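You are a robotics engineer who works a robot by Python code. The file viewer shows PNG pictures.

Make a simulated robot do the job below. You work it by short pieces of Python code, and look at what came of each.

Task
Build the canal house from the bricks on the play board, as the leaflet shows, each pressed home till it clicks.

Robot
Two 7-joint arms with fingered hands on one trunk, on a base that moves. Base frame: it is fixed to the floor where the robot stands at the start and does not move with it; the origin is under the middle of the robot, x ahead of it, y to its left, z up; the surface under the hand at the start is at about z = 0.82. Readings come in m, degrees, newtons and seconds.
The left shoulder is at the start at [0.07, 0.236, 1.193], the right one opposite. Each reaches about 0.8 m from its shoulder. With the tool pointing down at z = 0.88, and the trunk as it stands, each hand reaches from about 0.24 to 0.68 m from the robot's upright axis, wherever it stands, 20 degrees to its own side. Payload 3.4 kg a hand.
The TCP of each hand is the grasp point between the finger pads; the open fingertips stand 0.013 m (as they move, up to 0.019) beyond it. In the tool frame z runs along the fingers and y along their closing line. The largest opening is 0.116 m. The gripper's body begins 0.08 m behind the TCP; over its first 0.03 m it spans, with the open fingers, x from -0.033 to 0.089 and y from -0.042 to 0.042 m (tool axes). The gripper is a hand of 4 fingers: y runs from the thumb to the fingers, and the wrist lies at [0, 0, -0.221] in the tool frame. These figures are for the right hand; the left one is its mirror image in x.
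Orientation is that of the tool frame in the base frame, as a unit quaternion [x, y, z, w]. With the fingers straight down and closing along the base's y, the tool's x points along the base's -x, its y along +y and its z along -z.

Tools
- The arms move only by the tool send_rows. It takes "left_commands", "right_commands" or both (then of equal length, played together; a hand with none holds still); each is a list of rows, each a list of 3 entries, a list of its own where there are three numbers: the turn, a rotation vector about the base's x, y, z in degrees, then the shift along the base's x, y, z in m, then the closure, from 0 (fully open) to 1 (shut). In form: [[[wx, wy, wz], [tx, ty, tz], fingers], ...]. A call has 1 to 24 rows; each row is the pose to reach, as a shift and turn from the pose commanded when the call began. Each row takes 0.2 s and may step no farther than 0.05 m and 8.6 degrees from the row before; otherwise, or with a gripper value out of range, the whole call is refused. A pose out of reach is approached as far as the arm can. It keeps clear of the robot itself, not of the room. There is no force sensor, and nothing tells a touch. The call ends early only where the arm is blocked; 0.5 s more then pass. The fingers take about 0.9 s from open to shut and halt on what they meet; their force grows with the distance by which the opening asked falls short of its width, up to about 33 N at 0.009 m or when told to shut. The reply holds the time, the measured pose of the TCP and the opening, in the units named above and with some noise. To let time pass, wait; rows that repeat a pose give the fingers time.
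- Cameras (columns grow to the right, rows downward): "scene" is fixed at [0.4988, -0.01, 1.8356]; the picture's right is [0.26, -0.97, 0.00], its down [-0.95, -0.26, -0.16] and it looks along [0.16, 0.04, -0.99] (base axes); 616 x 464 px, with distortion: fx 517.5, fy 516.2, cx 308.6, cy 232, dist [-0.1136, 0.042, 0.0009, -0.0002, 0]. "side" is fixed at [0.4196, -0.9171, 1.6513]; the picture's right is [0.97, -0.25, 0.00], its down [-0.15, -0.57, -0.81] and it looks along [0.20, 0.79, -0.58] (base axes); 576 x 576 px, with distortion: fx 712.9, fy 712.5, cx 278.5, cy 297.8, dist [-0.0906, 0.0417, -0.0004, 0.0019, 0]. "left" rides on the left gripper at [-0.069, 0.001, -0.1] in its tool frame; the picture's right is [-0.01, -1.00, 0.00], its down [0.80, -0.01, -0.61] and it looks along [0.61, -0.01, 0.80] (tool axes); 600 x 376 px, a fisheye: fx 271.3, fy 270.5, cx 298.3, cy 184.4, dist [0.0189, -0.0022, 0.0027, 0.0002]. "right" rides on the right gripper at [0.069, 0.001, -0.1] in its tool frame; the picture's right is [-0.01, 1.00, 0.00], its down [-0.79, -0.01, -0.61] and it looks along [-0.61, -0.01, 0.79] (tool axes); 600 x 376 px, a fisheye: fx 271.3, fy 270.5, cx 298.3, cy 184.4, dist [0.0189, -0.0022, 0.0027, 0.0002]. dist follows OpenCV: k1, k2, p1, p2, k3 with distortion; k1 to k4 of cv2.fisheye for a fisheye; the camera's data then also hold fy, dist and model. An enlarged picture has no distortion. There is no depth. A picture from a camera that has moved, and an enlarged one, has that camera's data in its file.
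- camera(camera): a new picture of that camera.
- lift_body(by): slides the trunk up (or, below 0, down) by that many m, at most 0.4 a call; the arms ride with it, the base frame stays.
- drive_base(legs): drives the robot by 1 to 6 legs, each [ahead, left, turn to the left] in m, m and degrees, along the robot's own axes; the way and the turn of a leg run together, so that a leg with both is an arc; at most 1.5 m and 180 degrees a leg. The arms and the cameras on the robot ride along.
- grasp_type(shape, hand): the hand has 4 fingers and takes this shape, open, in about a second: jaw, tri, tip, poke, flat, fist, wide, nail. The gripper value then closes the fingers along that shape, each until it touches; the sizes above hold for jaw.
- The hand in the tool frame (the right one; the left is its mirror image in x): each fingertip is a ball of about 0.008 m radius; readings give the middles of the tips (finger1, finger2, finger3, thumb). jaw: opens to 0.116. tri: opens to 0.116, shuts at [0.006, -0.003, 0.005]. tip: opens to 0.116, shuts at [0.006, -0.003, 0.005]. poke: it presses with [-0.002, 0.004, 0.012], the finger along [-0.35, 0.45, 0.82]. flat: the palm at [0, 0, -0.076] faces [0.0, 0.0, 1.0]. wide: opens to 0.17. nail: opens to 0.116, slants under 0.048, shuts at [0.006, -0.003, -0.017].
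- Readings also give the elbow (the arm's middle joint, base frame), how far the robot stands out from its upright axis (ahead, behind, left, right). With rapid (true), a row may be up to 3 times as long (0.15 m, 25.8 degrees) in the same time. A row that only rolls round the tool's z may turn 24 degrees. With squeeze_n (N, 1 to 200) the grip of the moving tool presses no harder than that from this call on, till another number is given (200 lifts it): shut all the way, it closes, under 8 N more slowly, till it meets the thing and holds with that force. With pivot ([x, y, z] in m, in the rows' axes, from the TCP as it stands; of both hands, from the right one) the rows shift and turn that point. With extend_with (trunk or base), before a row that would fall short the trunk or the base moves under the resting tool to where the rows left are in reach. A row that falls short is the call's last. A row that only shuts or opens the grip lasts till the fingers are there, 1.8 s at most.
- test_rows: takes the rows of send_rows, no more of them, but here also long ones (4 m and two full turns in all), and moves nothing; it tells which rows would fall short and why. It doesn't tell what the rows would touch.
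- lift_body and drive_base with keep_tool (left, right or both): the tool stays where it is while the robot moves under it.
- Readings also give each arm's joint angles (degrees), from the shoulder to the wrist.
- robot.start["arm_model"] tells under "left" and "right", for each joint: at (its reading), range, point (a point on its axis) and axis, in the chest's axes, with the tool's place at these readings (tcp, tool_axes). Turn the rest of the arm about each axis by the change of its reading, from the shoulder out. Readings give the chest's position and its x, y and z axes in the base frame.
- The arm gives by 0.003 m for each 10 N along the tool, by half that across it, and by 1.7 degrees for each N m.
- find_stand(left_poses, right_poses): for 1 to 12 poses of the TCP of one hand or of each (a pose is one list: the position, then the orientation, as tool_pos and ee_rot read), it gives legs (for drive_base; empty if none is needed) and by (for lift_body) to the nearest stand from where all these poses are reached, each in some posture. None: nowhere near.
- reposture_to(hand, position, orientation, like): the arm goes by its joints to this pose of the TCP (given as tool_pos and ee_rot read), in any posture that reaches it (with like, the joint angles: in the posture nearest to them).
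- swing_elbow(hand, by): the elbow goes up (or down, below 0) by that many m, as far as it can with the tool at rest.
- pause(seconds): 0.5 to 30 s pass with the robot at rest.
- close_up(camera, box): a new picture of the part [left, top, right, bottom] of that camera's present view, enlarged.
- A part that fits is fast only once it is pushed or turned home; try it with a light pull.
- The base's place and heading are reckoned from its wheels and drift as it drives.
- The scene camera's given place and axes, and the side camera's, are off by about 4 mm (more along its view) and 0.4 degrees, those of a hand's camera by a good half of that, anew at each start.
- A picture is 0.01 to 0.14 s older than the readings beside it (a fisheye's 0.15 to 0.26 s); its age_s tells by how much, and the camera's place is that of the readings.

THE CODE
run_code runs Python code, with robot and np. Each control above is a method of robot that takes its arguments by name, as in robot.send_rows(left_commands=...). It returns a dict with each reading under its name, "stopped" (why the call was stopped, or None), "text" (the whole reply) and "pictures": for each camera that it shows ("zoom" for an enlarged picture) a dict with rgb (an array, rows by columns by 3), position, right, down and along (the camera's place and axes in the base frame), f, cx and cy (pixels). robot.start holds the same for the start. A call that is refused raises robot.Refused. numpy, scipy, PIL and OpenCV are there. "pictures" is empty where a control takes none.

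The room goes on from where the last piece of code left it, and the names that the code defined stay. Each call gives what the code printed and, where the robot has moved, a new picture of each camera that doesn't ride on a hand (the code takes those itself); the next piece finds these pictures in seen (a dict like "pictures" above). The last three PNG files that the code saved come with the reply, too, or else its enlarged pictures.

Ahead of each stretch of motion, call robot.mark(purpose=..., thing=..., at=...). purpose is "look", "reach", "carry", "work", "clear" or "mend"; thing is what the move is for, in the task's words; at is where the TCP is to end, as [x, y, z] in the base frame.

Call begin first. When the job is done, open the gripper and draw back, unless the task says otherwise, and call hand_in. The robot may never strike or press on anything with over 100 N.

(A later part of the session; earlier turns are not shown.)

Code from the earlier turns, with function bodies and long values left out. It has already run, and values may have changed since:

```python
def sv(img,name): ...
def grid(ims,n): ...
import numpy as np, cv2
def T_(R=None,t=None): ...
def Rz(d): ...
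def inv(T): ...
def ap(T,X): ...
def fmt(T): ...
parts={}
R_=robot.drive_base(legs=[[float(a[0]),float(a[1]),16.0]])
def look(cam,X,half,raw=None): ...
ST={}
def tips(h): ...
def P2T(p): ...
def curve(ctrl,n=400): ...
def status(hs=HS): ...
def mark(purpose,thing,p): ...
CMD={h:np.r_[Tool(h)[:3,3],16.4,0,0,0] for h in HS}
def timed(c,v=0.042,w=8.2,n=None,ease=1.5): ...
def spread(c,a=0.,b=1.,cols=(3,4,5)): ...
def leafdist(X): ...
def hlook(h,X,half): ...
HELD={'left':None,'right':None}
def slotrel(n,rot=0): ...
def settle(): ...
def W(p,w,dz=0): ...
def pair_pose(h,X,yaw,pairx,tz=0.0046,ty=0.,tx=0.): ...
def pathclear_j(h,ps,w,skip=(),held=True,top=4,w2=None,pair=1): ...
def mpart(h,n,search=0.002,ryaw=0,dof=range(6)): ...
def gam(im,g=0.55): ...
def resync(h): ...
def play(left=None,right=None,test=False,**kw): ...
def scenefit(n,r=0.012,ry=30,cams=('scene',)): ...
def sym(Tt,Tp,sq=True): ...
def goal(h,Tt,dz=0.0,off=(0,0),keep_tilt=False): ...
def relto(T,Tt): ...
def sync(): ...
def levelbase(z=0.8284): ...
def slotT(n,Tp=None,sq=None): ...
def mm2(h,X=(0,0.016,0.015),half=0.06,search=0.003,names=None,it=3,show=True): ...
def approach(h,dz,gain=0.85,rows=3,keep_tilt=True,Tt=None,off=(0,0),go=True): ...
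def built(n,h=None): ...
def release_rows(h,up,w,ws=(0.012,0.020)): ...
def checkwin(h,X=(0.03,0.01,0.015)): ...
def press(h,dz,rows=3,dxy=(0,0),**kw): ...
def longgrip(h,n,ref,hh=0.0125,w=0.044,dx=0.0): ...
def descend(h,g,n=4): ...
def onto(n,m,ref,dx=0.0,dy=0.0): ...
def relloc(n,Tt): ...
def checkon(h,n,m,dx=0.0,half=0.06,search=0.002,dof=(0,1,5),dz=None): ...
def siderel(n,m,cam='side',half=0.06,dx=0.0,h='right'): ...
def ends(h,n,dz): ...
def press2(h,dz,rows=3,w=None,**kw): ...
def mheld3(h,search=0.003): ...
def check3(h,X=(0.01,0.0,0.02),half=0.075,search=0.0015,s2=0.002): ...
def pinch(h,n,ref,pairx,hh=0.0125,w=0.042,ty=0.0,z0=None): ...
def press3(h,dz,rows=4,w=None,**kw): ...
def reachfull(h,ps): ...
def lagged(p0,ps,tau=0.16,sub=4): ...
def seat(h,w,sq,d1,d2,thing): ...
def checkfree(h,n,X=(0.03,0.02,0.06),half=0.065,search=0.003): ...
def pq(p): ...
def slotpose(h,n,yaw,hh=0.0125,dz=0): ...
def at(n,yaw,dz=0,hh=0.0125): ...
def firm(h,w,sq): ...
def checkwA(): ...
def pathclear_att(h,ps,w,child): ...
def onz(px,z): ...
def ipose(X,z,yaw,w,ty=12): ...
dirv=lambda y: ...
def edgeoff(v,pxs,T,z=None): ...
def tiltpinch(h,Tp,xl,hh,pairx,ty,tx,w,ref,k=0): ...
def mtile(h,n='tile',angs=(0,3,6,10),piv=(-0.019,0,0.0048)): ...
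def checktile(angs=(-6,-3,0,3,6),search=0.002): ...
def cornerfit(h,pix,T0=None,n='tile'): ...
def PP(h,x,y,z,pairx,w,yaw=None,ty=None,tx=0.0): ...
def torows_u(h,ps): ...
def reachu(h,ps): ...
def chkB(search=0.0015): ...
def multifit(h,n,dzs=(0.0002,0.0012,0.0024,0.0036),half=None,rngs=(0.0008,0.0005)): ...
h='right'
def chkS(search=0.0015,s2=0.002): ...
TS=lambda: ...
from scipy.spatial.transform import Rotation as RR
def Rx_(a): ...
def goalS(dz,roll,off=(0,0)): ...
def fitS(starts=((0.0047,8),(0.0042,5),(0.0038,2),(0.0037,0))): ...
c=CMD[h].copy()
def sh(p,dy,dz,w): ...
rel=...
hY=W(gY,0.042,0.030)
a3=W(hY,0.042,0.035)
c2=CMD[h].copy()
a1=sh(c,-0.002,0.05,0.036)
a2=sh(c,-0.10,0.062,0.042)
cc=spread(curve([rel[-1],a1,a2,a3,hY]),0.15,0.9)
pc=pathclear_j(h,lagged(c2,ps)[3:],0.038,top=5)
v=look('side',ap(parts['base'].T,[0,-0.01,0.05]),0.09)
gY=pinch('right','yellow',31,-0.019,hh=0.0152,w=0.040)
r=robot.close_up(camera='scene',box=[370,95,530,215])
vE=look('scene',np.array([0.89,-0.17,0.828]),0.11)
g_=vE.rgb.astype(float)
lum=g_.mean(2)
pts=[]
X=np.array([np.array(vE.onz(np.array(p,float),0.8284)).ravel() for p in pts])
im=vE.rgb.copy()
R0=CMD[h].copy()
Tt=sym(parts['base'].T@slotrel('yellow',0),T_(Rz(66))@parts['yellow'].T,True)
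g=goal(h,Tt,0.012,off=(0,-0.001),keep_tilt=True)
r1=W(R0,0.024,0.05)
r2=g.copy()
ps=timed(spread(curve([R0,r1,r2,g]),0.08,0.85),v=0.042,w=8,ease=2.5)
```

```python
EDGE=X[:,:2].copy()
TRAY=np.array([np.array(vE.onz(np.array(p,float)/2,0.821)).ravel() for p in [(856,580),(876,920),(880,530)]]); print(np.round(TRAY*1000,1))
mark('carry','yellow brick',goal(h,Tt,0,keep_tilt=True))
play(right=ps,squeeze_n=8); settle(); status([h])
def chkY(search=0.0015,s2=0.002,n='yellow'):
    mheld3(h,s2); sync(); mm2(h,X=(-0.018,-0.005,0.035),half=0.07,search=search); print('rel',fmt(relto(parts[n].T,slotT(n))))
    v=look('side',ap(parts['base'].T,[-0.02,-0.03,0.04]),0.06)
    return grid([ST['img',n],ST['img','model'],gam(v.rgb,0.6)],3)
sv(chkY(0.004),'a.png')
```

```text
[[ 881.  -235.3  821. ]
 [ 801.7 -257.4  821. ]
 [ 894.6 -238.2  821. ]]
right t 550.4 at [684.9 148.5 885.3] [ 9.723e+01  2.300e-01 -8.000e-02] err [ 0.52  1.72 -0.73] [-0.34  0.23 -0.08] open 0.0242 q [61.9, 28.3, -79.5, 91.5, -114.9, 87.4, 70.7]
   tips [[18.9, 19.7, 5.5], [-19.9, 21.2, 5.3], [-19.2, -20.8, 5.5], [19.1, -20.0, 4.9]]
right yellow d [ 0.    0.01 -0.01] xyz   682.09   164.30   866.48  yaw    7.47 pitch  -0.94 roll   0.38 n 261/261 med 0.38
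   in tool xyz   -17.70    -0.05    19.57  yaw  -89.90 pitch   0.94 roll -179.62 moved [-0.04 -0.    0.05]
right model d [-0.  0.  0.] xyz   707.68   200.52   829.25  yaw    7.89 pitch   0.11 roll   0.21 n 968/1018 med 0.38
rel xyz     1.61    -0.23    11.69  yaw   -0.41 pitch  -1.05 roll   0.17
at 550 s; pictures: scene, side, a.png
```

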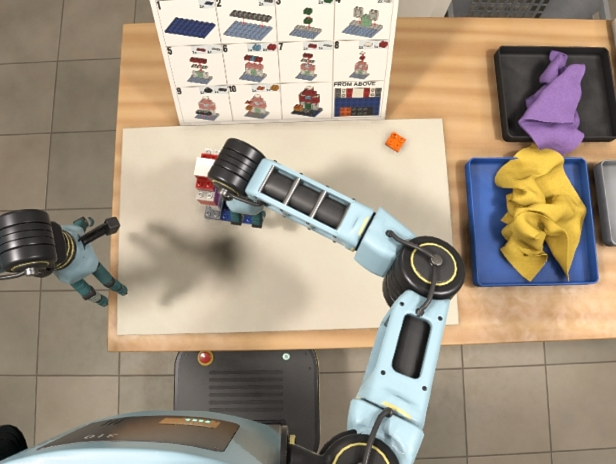

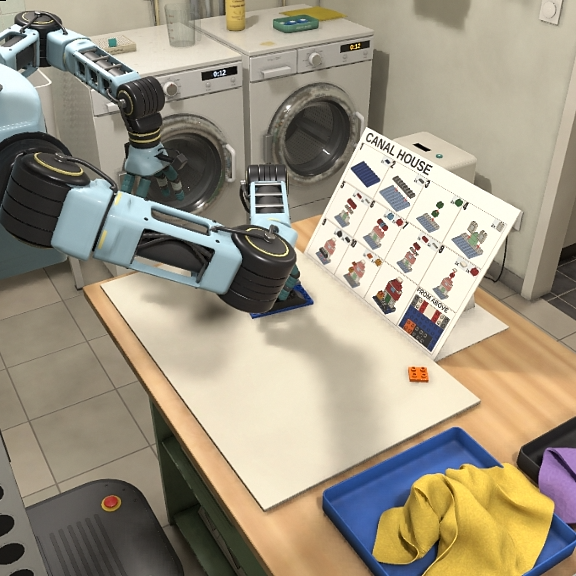

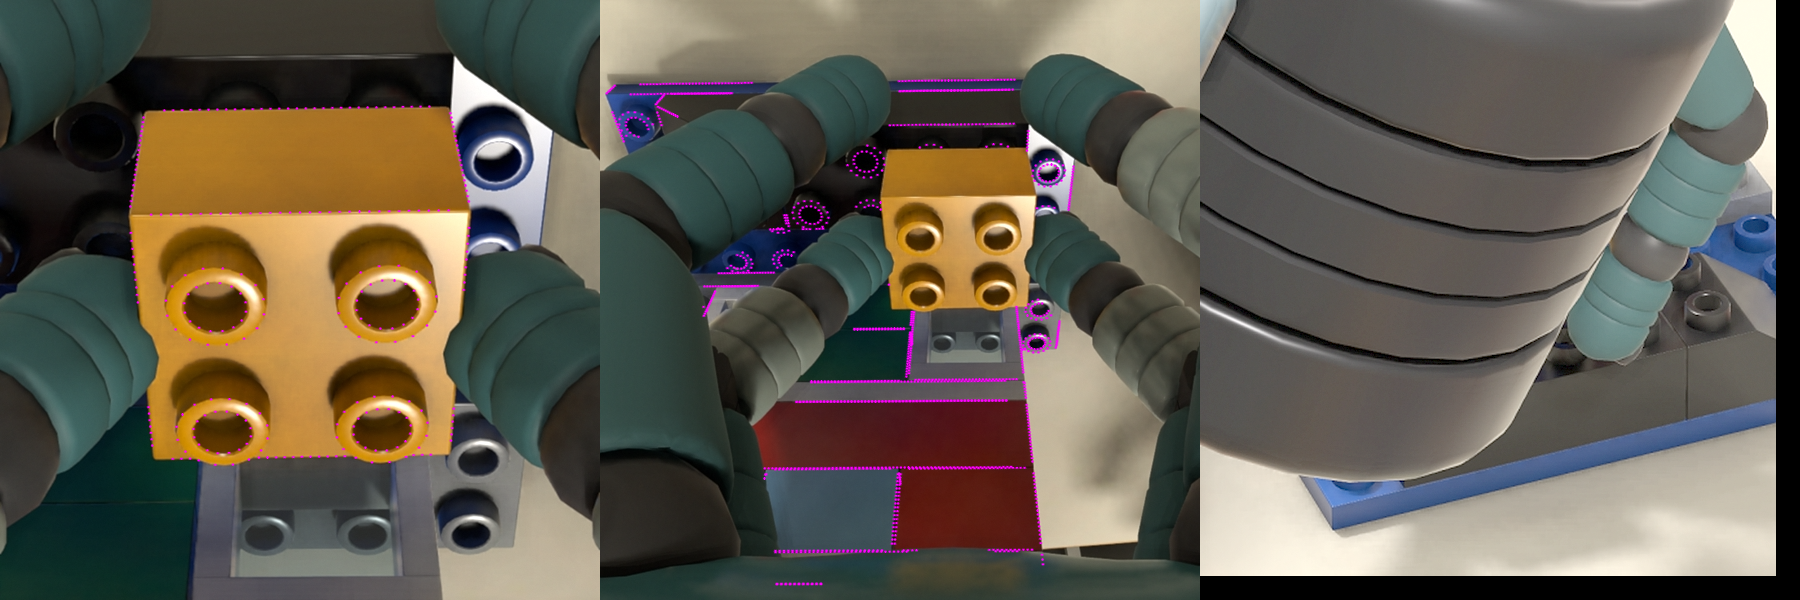

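```python
approach(h,0.0063,gain=0.8)
sv(chkY(),'a.png')
```

```text
right t 552.1 at [683.9 146.9 880.4] [ 9.772e+01  3.200e-01 -9.000e-02] err [ 0.7   0.06 -0.25] [-0.27  0.32 -0.09] open 0.0242 q [61.5, 28.4, -79.8, 91.6, -115.3, 86.9, 70.3]
   tips [[18.9, 19.7, 5.5], [-19.9, 21.2, 5.3], [-19.2, -20.8, 5.5], [19.1, -20.0, 4.9]]
right yellow d [ 0. -0.  0.] xyz   681.09   164.39   861.18  yaw    7.85 pitch  -0.07 roll   0.40 n 262/262 med 0.38
   in tool xyz   -17.71    -0.40    19.49  yaw  -89.86 pitch   0.07 roll -179.60 moved [ 0.    0.01 -0.  ]
right model d [ 0.   -0.    0.01] xyz   708.10   201.97   828.66  yaw    7.83 pitch   0.07 roll   0.27 n 911/949 med 0.37
rel xyz     0.08    -1.41     7.04  yaw    0.02 pitch  -0.14 roll   0.13
at 552 s; pictures: scene, side, a.png
```

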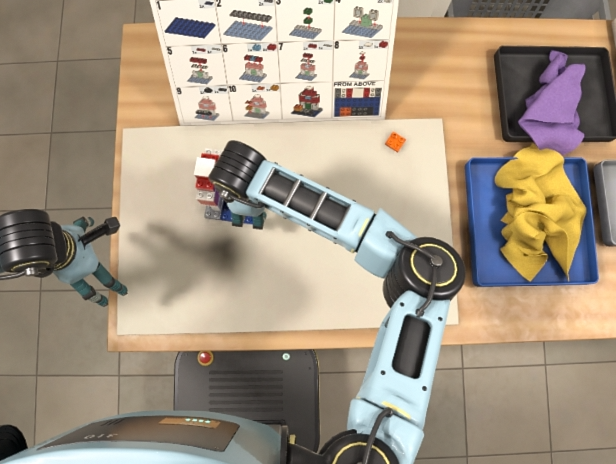

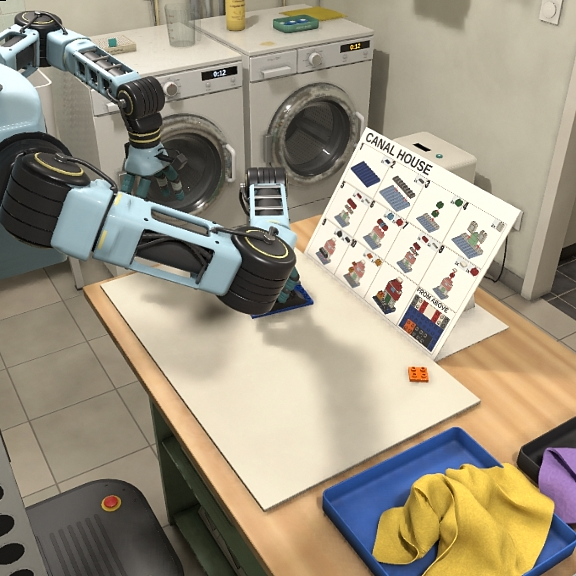

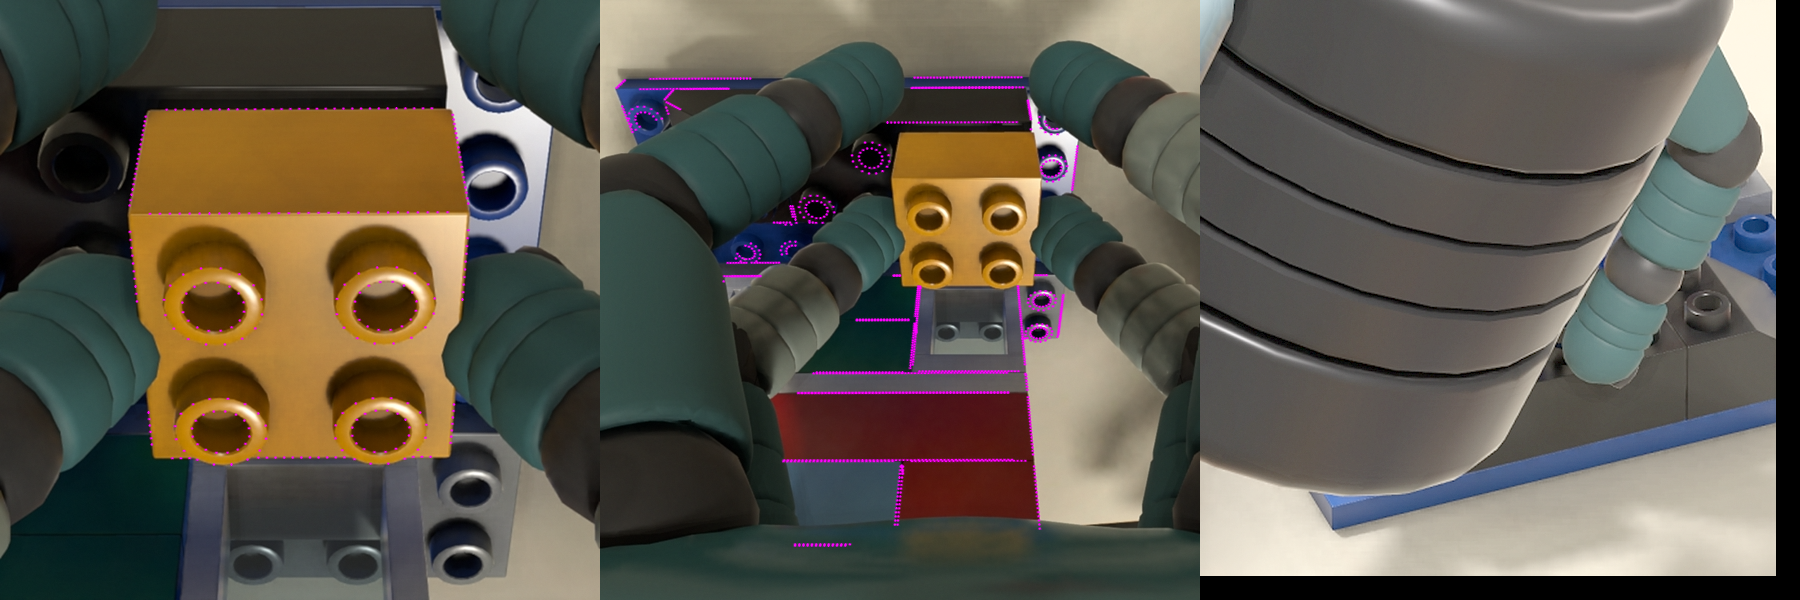

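```python
approach(h,0.0054,gain=0.75,rows=2)
sv(chkY(),'a.png')
```

```text
right t 553.4 at [684.5 147.6 878.6] [97.68  0.36 -0.11] err [ 1.6  -0.27 -0.47] [-0.29  0.36 -0.11] open 0.0242 q [61.4, 28.2, -80.0, 91.5, -115.4, 86.8, 70.5]
   tips [[18.9, 19.7, 5.5], [-19.9, 21.2, 5.3], [-19.2, -20.8, 5.5], [19.1, -20.0, 4.9]]
right yellow d [-0.01 -0.01  0.  ] xyz   680.81   165.43   859.60  yaw    7.84 pitch  -0.18 roll   0.39 n 262/262 med 0.36
   in tool xyz   -17.71    -0.33    19.43  yaw  -89.88 pitch   0.18 roll -179.61 moved [ 0.  0. -0.]
right model d [-0.  0. -0.] xyz   709.24   201.74   828.68  yaw    7.82 pitch   0.09 roll   0.23 n 883/936 med 0.36
rel xyz    -1.16     0.03     5.39  yaw    0.02 pitch  -0.28 roll   0.15
at 553 s; pictures: scene, side, a.png
```

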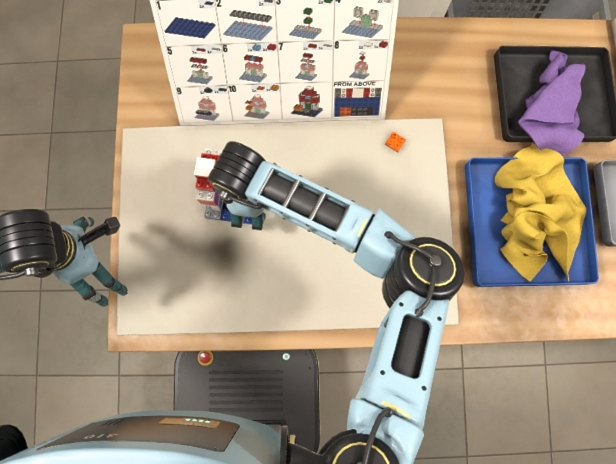

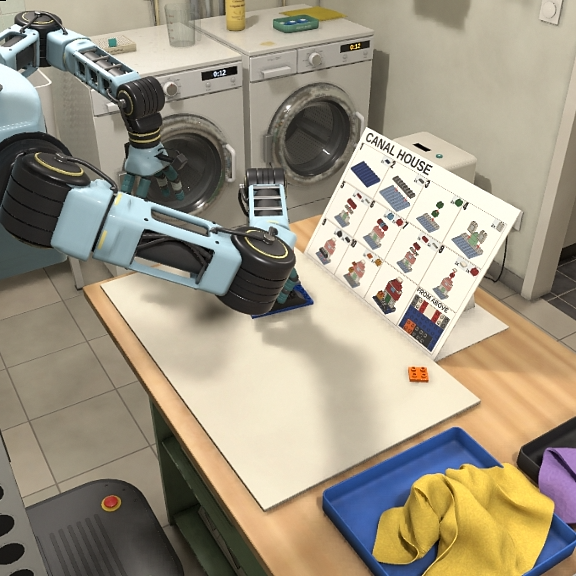

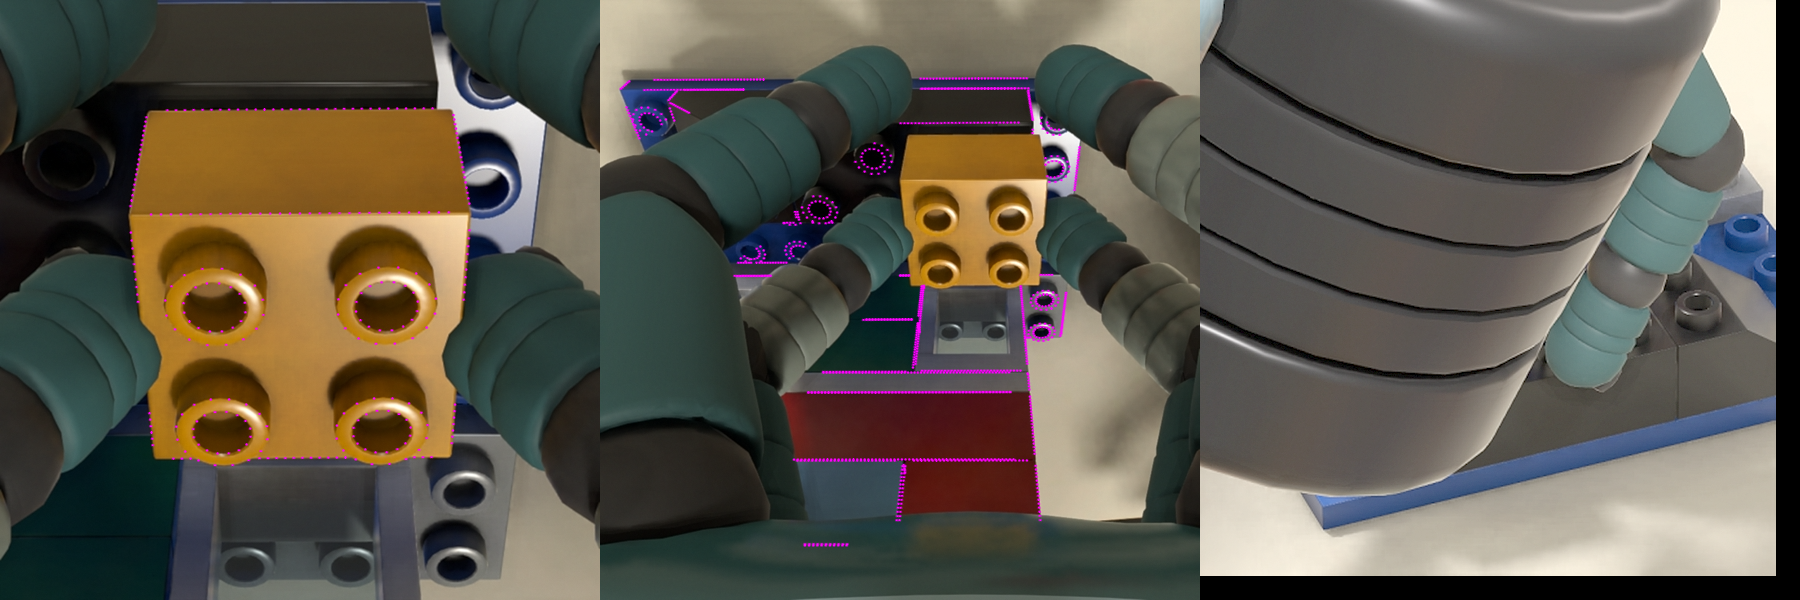

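```python
approach(h,0.0030,gain=0.7,rows=3)
sv(chkY(),'a.png')
```

```text
right t 554.8 at [684.8 148.7 878.1] [ 9.769e+01  2.700e-01 -5.000e-02] err [1.08 0.77 1.44] [-0.25  0.27 -0.05] open 0.0241 q [61.3, 28.0, -80.0, 90.9, -115.4, 86.5, 70.0]
   tips [[18.9, 19.7, 5.5], [-19.9, 21.2, 5.3], [-19.2, -20.8, 5.5], [19.1, -20.0, 4.9]]
right yellow d [ 0.   -0.01  0.01] xyz   681.38   165.27   857.51  yaw    7.72 pitch  -0.10 roll  -0.19 n 261/261 med 0.33
   in tool xyz   -17.47    -0.07    19.13  yaw  -89.78 pitch   0.10 roll 179.81 moved [ 0.05  0.02 -0.09]
right model d [-0. -0.  0.] xyz   708.72   201.85   827.82  yaw    7.70 pitch   0.03 roll   0.16 n 917/945 med 0.37
rel xyz    -0.01    -0.51     4.16  yaw    0.02 pitch  -0.12 roll  -0.35
at 555 s; pictures: scene, side, a.png
```

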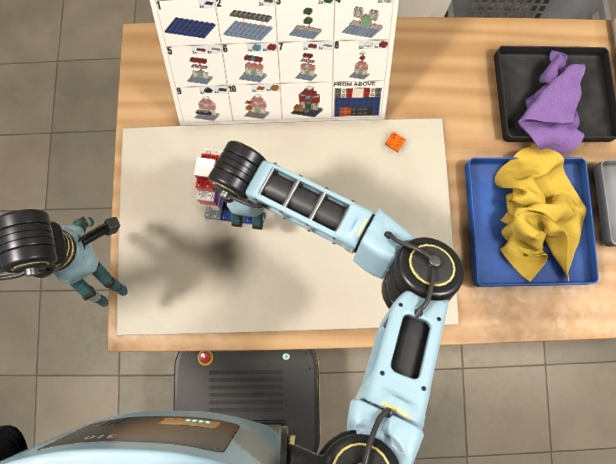

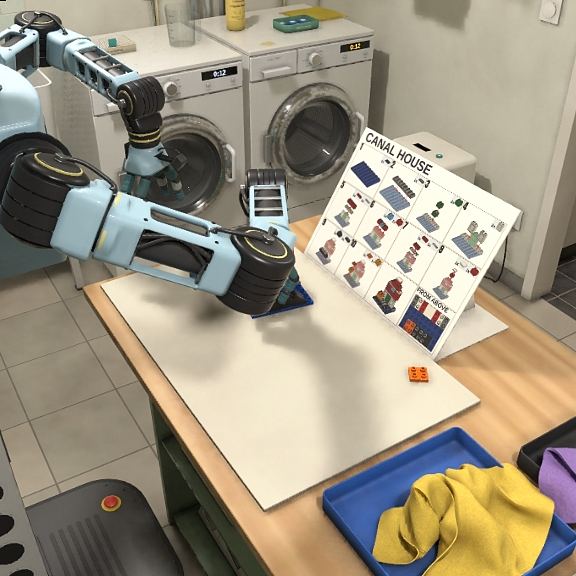

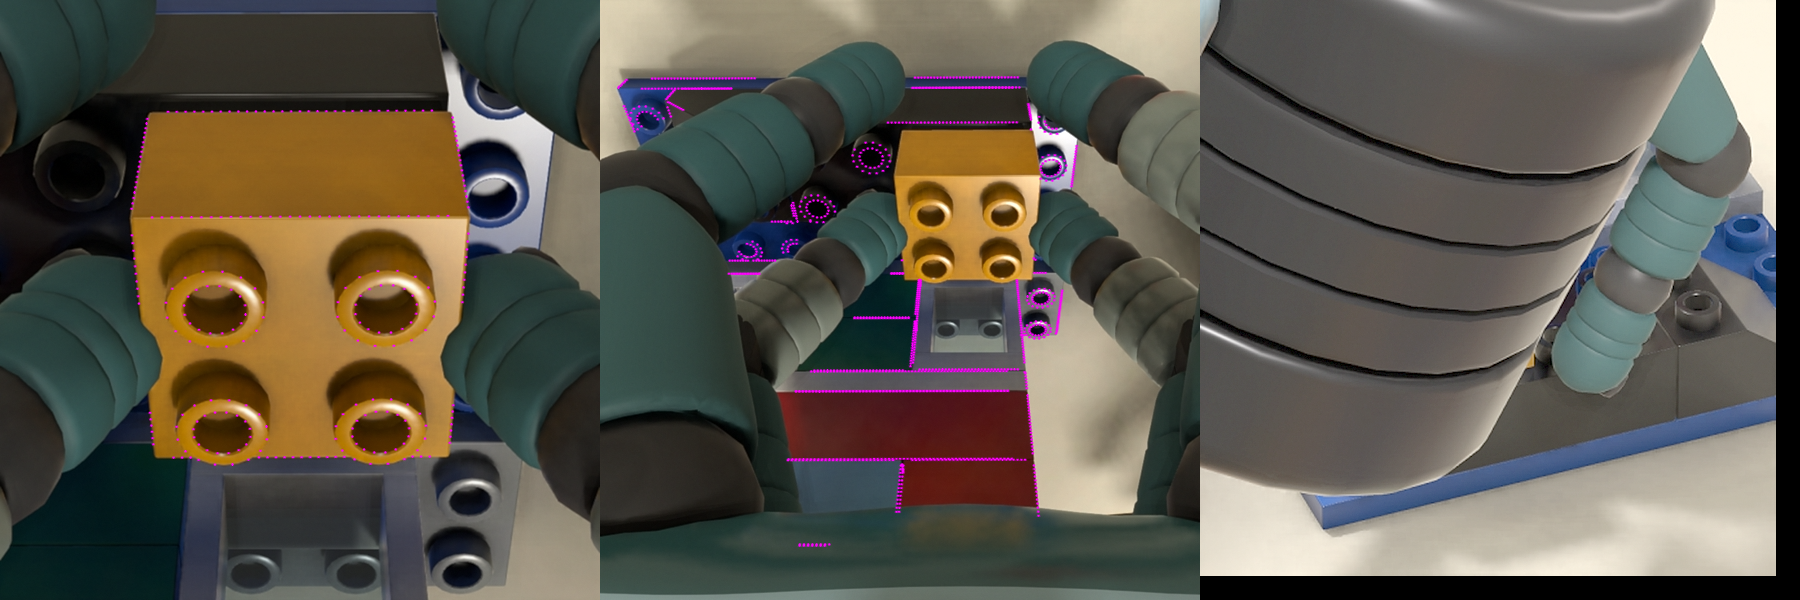

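```python
c=CMD[h].copy(); mark('work','yellow brick',W(c,0.008,-0.012))
play(right=[sh(c,0.0004,-0.0007,0.024),sh(c,0.0005,-0.0015,0.024)],squeeze_n=8)
print(firm(h,0.008,24))
sv(chkY(),'a.png');print((ap(inv(parts['yellow'].T)@P2T(CMD[h]),tips(h))*1000).round(1).tolist())
```

```text
right t 561.6 at [684.3 149.  875.2] [ 9.769e+01  2.700e-01 -4.000e-02] err [0.64 0.57 0.03] [-0.26  0.27 -0.04] open 0.0167 q [61.2, 28.0, -80.1, 90.8, -115.6, 86.4, 70.2]
   tips [[18.5, 3.7, 0.1], [-19.9, 21.2, 5.3], [-18.7, -19.6, 3.8], [18.2, -6.3, 1.4]]
[0.0037 0.0212 0.0196 0.0063]
right yellow d [-0.  0. -0.] xyz   681.32   165.45   857.08  yaw    7.80 pitch  -0.11 roll  -0.76 n 217/217 med 0.34
   in tool xyz   -17.15    -0.03    18.06  yaw  -89.85 pitch   0.11 roll 179.24 moved [-0.03  0.01  0.02]
right model d [-0.  0. -0.] xyz   708.69   201.99   827.67  yaw    7.78 pitch   0.11 roll   0.19 n 677/698 med 0.44
rel xyz    -0.12    -0.40     3.86  yaw    0.02 pitch  -0.22 roll  -0.95
[[-3.6, -35.9, 17.5], [-21.2, 2.5, 12.8], [19.6, 1.4, 14.2], [6.4, -35.6, 16.2]]
at 572 s; pictures: scene, side, a.png
```

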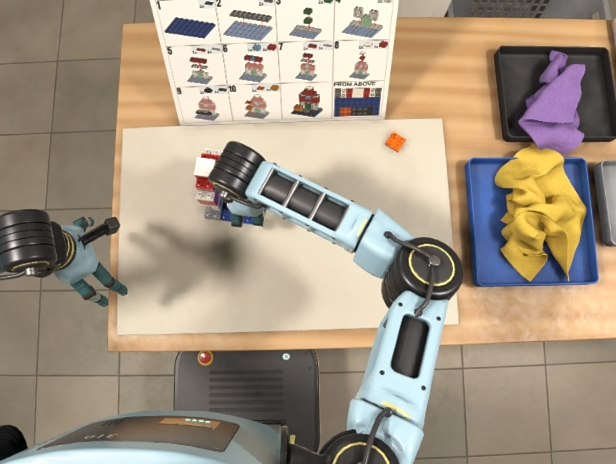

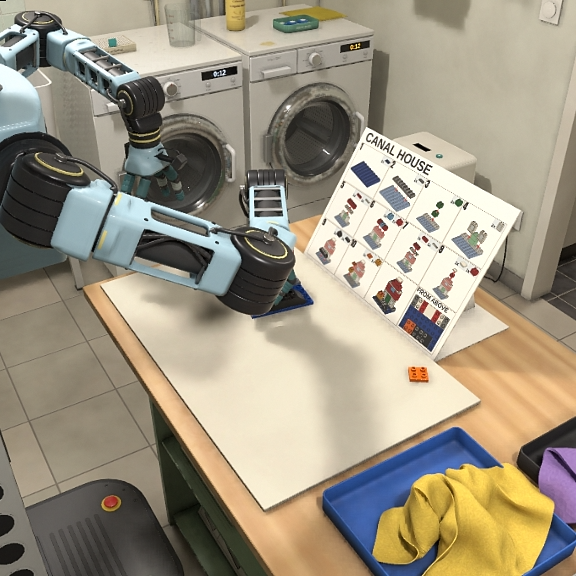

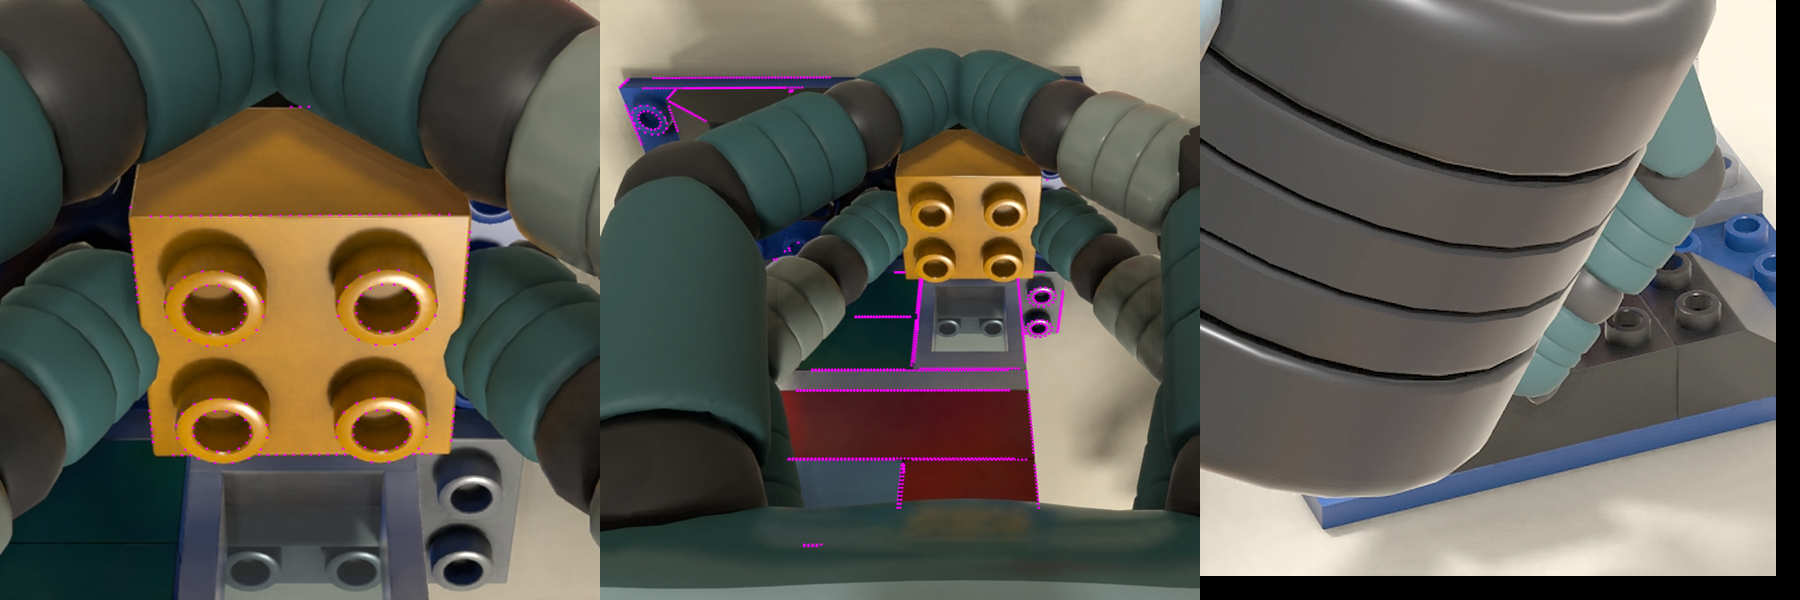

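```python
press(h,0.012,rows=4,dxy=(0,0.0003),squeeze_n=24)
sv(chkY(0.003,0.003),'a.png');print((ap(inv(parts['yellow'].T)@P2T(CMD[h]),tips(h))*1000).round(1).tolist())
```

```text
right t 575.8 at [685.1 148.5 871.6] [97.77 -0.36 -0.25] err [ 1.48 -0.29  8.5 ] [-0.17 -0.36 -0.25] open 0.0169 q [60.6, 28.0, -80.1, 90.1, -115.9, 85.0, 69.4]
   tips [[18.5, 3.7, 0.1], [-19.3, 21.4, 4.3], [-18.7, -19.6, 3.8], [18.2, -6.3, 1.4]]
right yellow d [ 0.   -0.01  0.01] xyz   681.07   165.60   846.46  yaw    7.79 pitch   0.27 roll  -0.81 n 220/220 med 0.31
   in tool xyz   -17.04     0.20    16.68  yaw  -89.84 pitch  -0.27 roll 179.19 moved [-0.02  0.01  0.03]
right model d [-0.    0.01 -0.01] xyz   708.42   201.65   819.94  yaw    7.75 pitch   0.32 roll  -0.62 n 654/701 med 0.39
rel xyz    -0.10    -0.32     0.39  yaw    0.04 pitch  -0.05 roll  -0.19
[[-3.5, -35.8, 16.1], [-21.3, 2.0, 12.3], [19.7, 1.5, 13.0], [6.5, -35.4, 14.8]]
at 586 s; pictures: scene, side, a.png
```

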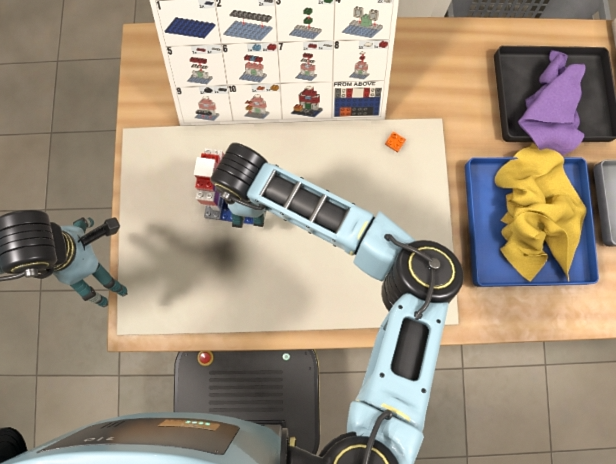

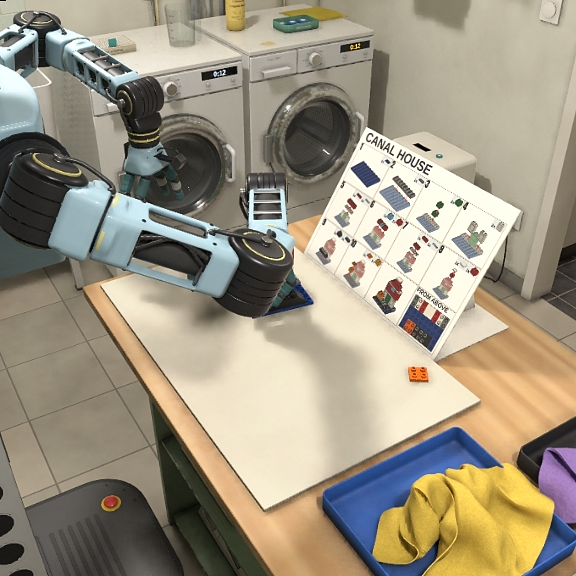

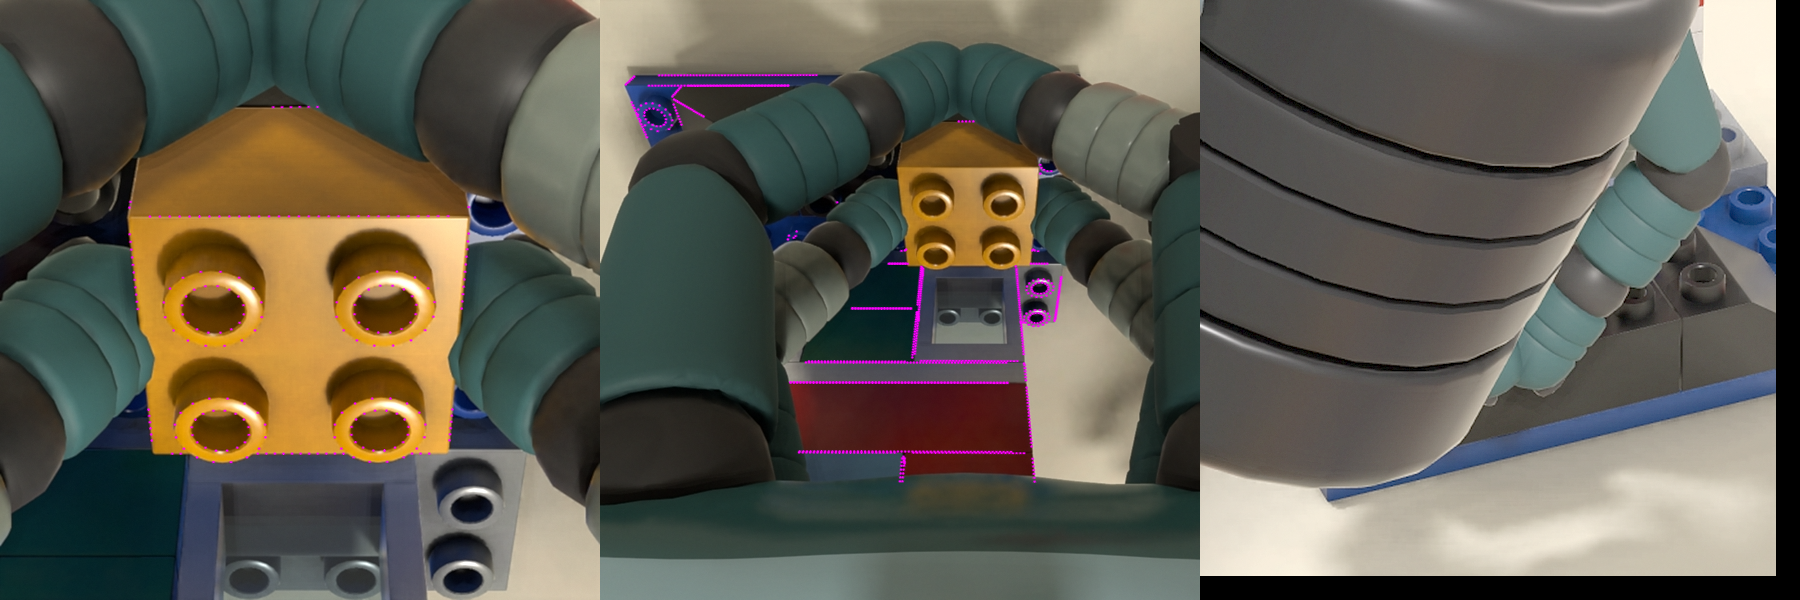

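```python
c=CMD[h].copy()
mark('clear','yellow brick',W(c,0.040,0.009))
play(right=[W(c,0.008,0.005),W(c,0.016,0.0085),W(c,0.026,0.009),W(c,0.040,0.0095)],squeeze_n=8); settle(); status([h])
built('yellow',h); levelbase()
mm2(h,X=(-0.018,-0.005,0.035),half=0.07,search=0.002)
v=hlook(h,ap(parts['base'].T,[-0.032,-0.048,0.026]),0.03)
sv(grid([gam(v.rgb,0.55),ST['img','model']],2),'a.png')
```

```text
right t 588.0 at [684.1 148.2 872.4] [ 9.767e+01  3.400e-01 -7.000e-02] err [ 0.46 -0.54 -0.25] [-0.27  0.34 -0.07] open 0.04 q [60.9, 27.8, -80.3, 90.6, -115.9, 86.0, 70.1]
   tips [[18.8, 28.3, 5.0], [-19.1, 27.7, 5.1], [-18.5, -27.6, 3.8], [19.0, -28.0, 4.9]]
right model d [-0.    0.01 -0.01] xyz   709.21   202.25   828.99  yaw    7.74 pitch   0.08 roll   0.06 n 1437/1476 med 0.36
at 588 s; pictures: scene, side, a.png
```

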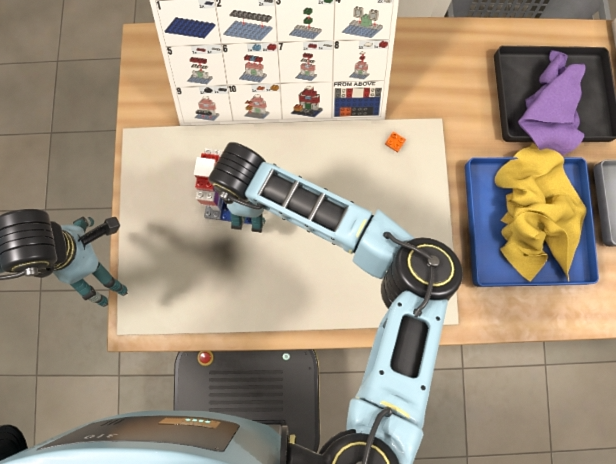

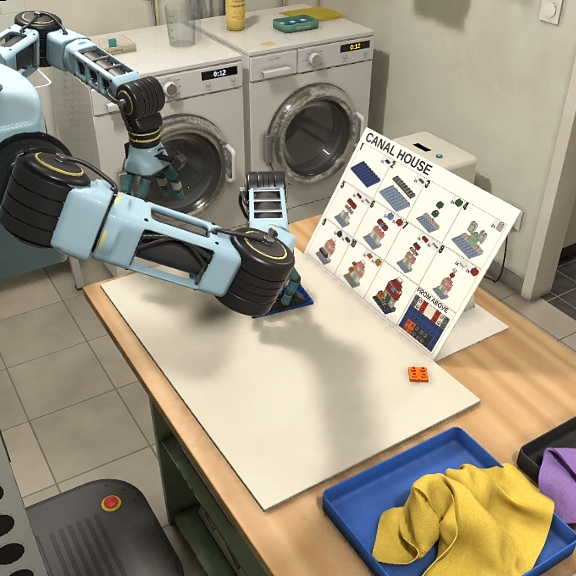

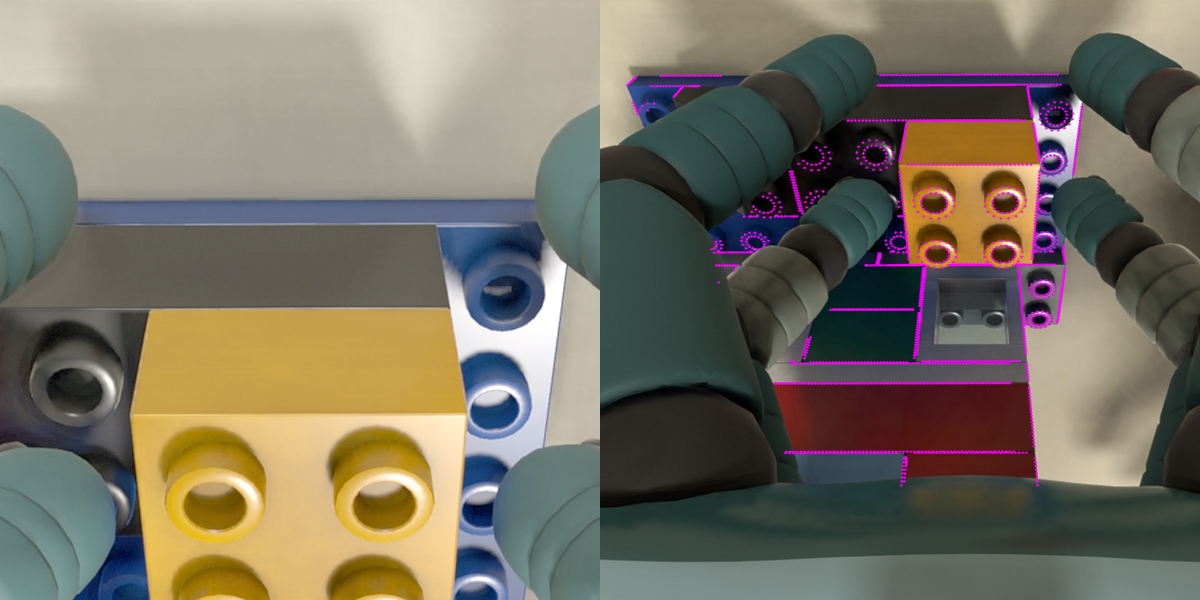

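```python
def rpose(X,z,yaw,w,ty=12,tx=0): return W(pair_pose('right',np.r_[X,0.8284+z],yaw,0.019,tz=0.004,ty=ty,tx=tx),w)
for ty in(12,-12):
    p=rpose([0.88,-0.2],0.004,107,0.03,ty); print(ty,np.round(ap(P2T(p),[[0.019,0,0.004],[-0.019,0,0.004],[0,0,-0.221],[0.076,0,-0.105]])*1000,1).tolist())
c=CMD[h].copy()
pA=rpose([0.901,-0.055],0.0105,71.7,0.006,-12); pE=rpose([0.882,-0.202],0.004,106.9,0.03,-12)
for nm,p in(('A',pA),('E',pE)): print(nm,reachu(h,[sh(c,-0.08,0.04,0.04),W(p,0.03,0.03),p]))
def pose7(p): 
    T=P2T(p); return list(map(float,np.r_[T[:3,3],RR.from_matrix(T[:3,:3]).as_quat()]))
print(robot.find_stand(right_poses=[pose7(pA),pose7(pE)])['text'])
print({k:v for k,v in R_.items() if 'chest' in k or 'stand' in k or 'out' in k or 'trunk' in k})
print([k for k in R_])
r=robot.close_up(camera='side',box=[0,0,300,500]); r2=robot.camera(camera='left')
sv(grid([r['pictures']['zoom']['rgb'],r2['pictures']['left']['rgb']],2),'a.png')
```

```text
12 [[5.7, -18.6, 0.0], [-5.2, 17.0, -7.9], [-13.4, 43.9, 216.2], [15.4, -50.2, 118.5]]
-12 [[5.2, -17.0, -7.9], [-5.7, 18.6, 0.0], [13.4, -43.9, 216.2], [28.1, -92.0, 86.9]]
A every row is in reach
E right hand would fall short: row 3 (row 3: the arm is stretched; short by 0.027 m and 0.0 degrees; the last pose is in reach with the trunk moved by -0.05 m; with extend_with the robot looks for a place from which the rows are in reach)
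legs: [[0.0, -0.15, 0.0], [0.0, 0.0, 30.0]]
by: 0.0
{'trunk travel left (down, up)': [-0.757, 0.183], 'stands out': [0.531, 0.263, 0.516, 0.406], 'chest position': [0.2155, 0.1035, 1.2493], 'chest axes': [[0.9595, 0.2817, -0.0027], [-0.2817, 0.9595, -0.0005], [0.0025, 0.0012, 1.0]]}
['stopped', 'text', 'time', 'left_tool_pos', 'left_ee_rot', 'left_opening', 'left_shape', 'left_fingertips', 'left_joint angles', 'left_elbow', 'right_tool_pos', 'right_ee_rot', 'right_opening', 'right_shape', 'right_fingertips', 'right_joint angles', 'right_elbow', 'trunk travel left (down, up)', 'robot x, y, heading', 'stands out', 'chest position', 'chest axes', 'pictures']
at 588 s; pictures: scene, side, a.png
```

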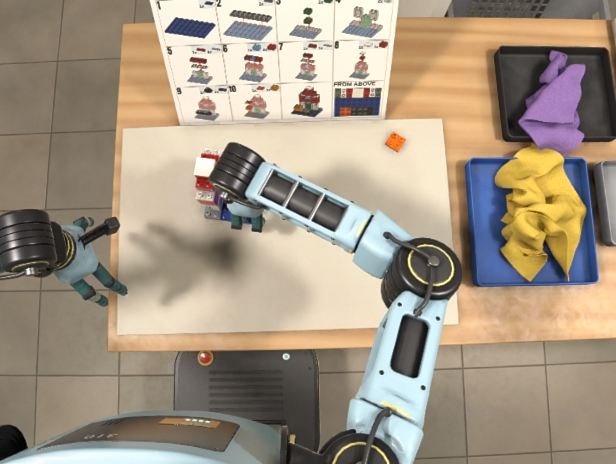

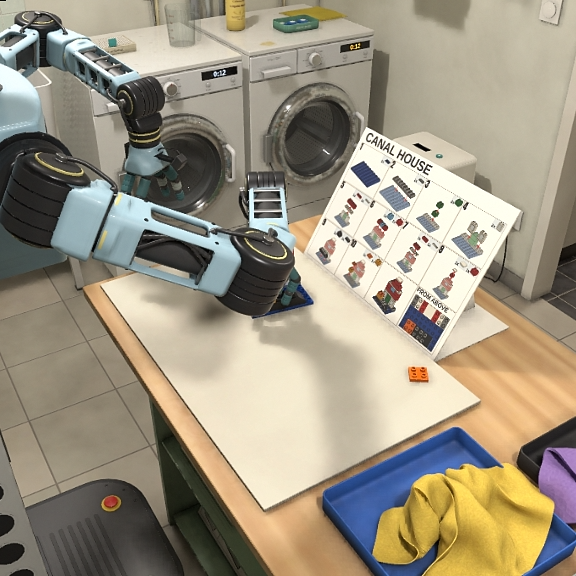

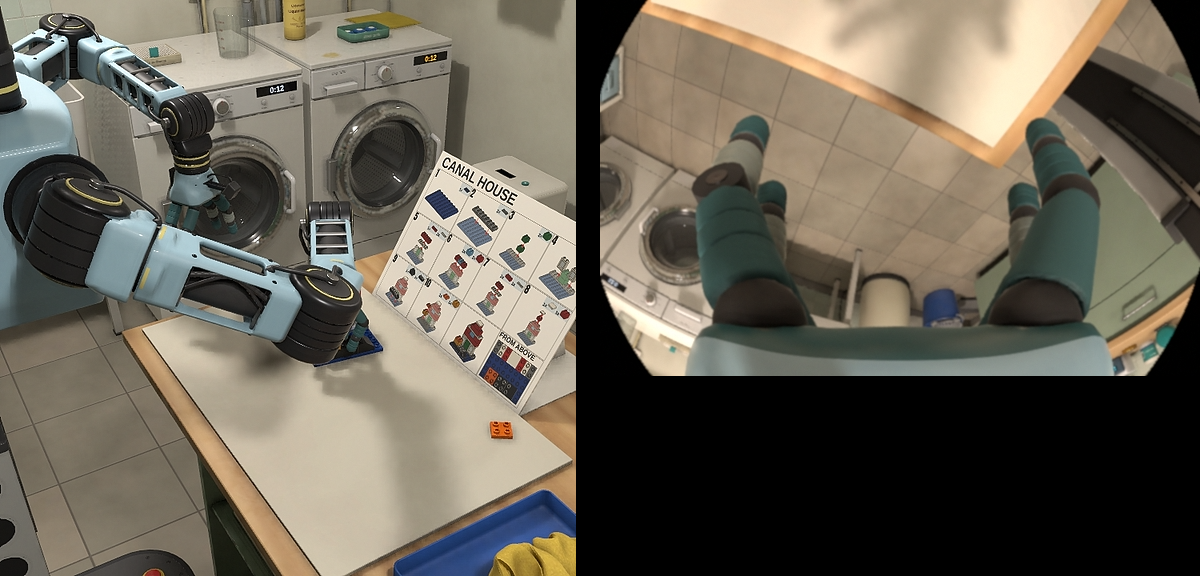

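```python
C0=parts['orange'].T[:2,3].copy()
dv=lambda a: np.array([np.cos(np.radians(a)),np.sin(np.radians(a))])
for psi in(-108.3,-98.):
  for ty in(-12.,-18.,-24.):
    p=rpose(C0-0.028*dv(psi),0.0105,psi+180,0.006,ty)
    print(psi,ty,pathclear_j(h,p,0.006,top=3),pathclear_j(h,W(p,0.006,0.03),0.006,top=2))
print(leafdist(np.array([[0.90,0.0,0.83],[0.90,0.0,0.93],[0.93,-0.03,0.83],[0.96,-0.08,0.83],[0.96,-0.08,0.93]])))
vL=look('scene',np.array([0.92,-0.05,0.85]),0.10); vS=look('side',np.array([0.92,-0.05,0.87]),0.12)
sv(grid([vL.rgb,vS.rgb],2),'a.png')
```

```text
-108.3 -12.0 {'board': 0.4, 'leaflet': 1.9, 'orange': 5.0} {'leaflet': 16.5, 'orange': 25.1}
-108.3 -18.0 {'board': 0.5, 'leaflet': 4.3, 'orange': 5.1} {'leaflet': 18.8, 'orange': 25.2}
-108.3 -24.0 {'board': 0.5, 'orange': 5.2, 'leaflet': 6.8} {'leaflet': 21.3, 'orange': 25.2}
-98.0 -12.0 {'board': 0.4, 'orange': 2.7, 'leaflet': 9.3} {'leaflet': 23.9, 'orange': 24.6}
-98.0 -18.0 {'board': 0.5, 'orange': 2.8, 'leaflet': 12.2} {'orange': 24.7, 'leaflet': 26.8}
-98.0 -24.0 {'board': 0.5, 'orange': 2.9, 'leaflet': 14.5} {'orange': 24.8, 'leaflet': 29.1}
[ 0.01502697  0.06350793 -0.00264279  0.02774035  0.04323357]
at 588 s; pictures: a.png
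```

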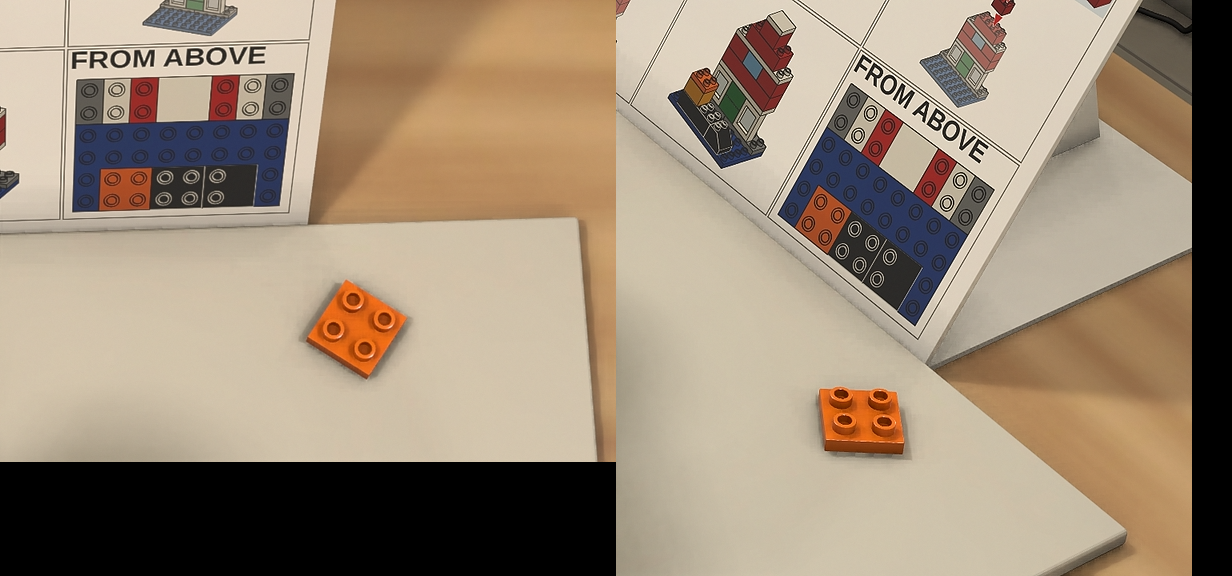

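```python
A_=np.c_[EDGE[:,0],np.ones(len(EDGE))]; m_,b_=np.linalg.lstsq(A_,EDGE[:,1],rcond=None)[0]
eang=np.degrees(np.arctan(m_)); nE=dv(eang-90); dE=float((EDGE@nE).mean()); print(eang,dE)
def pushpath(C,psi0,stop=0.016,mid=-120.,L1=0.010,L2=0.022,L3=0.022,L4=0.052,ty0=-18.):
    S=np.arange(0,0.2,0.0005); psi=np.interp(S,[0,L1,L1+L2,L1+L2+L3,L1+L2+L3+L4],[psi0,psi0,mid,mid,eang-90])
    Cs=C+np.cumsum([0.0005*dv(a) for a in psi],0); k=np.argmax(dE-Cs@nE<stop)
    return S[:k],psi[:k],Cs[:k]
S_,psi_,Cs=pushpath(C0,-101.)
print(S_[-1],psi_[-1],Cs[-1])
ty_=np.interp(S_,[0,0.06],[-18,-12])
cP=np.array([rpose(Cc-0.0228*dv(a),0.0107,a+180,0.006,t) for Cc,a,t in zip(Cs,psi_,ty_)])
pA=rpose(C0-0.0272*dv(-108.3),0.0107,79.0,0.006,-18.)
print(np.round(pA,4),pathclear_j(h,pA,0.006,top=3),pathclear_j(h,cP[::10],0.006,top=3,skip=['orange']))
hA=W(pA,0.006,0.028); hA2=W(hA,0.006,0.10)
c=CMD[h].copy()
a1=sh(c,-0.004,0.035,0.040); a2=sh(c,-0.12,0.075,0.03)
cc=spread(curve([c,a1,a2,hA2]),0.2,0.95,cols=(3,4,5,6))
ps=timed(cc,v=0.042,w=8,ease=2); print(len(ps))
print(pathclear_j(h,lagged(c,ps)[:6],0.040,top=4),pathclear_j(h,lagged(c,ps)[6:],0.03,top=4)); print(play(right=ps,test=True)[:60])
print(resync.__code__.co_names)
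```

```text
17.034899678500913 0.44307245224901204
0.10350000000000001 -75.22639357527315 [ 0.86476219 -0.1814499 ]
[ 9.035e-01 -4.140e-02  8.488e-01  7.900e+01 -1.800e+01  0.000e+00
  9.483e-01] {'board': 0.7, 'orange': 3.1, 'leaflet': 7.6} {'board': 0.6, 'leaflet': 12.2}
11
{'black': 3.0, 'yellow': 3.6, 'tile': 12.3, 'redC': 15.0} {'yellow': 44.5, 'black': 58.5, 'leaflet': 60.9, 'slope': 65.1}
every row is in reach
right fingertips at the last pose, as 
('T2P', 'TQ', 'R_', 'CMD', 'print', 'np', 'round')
at 588 s; pictures: scene, side
```

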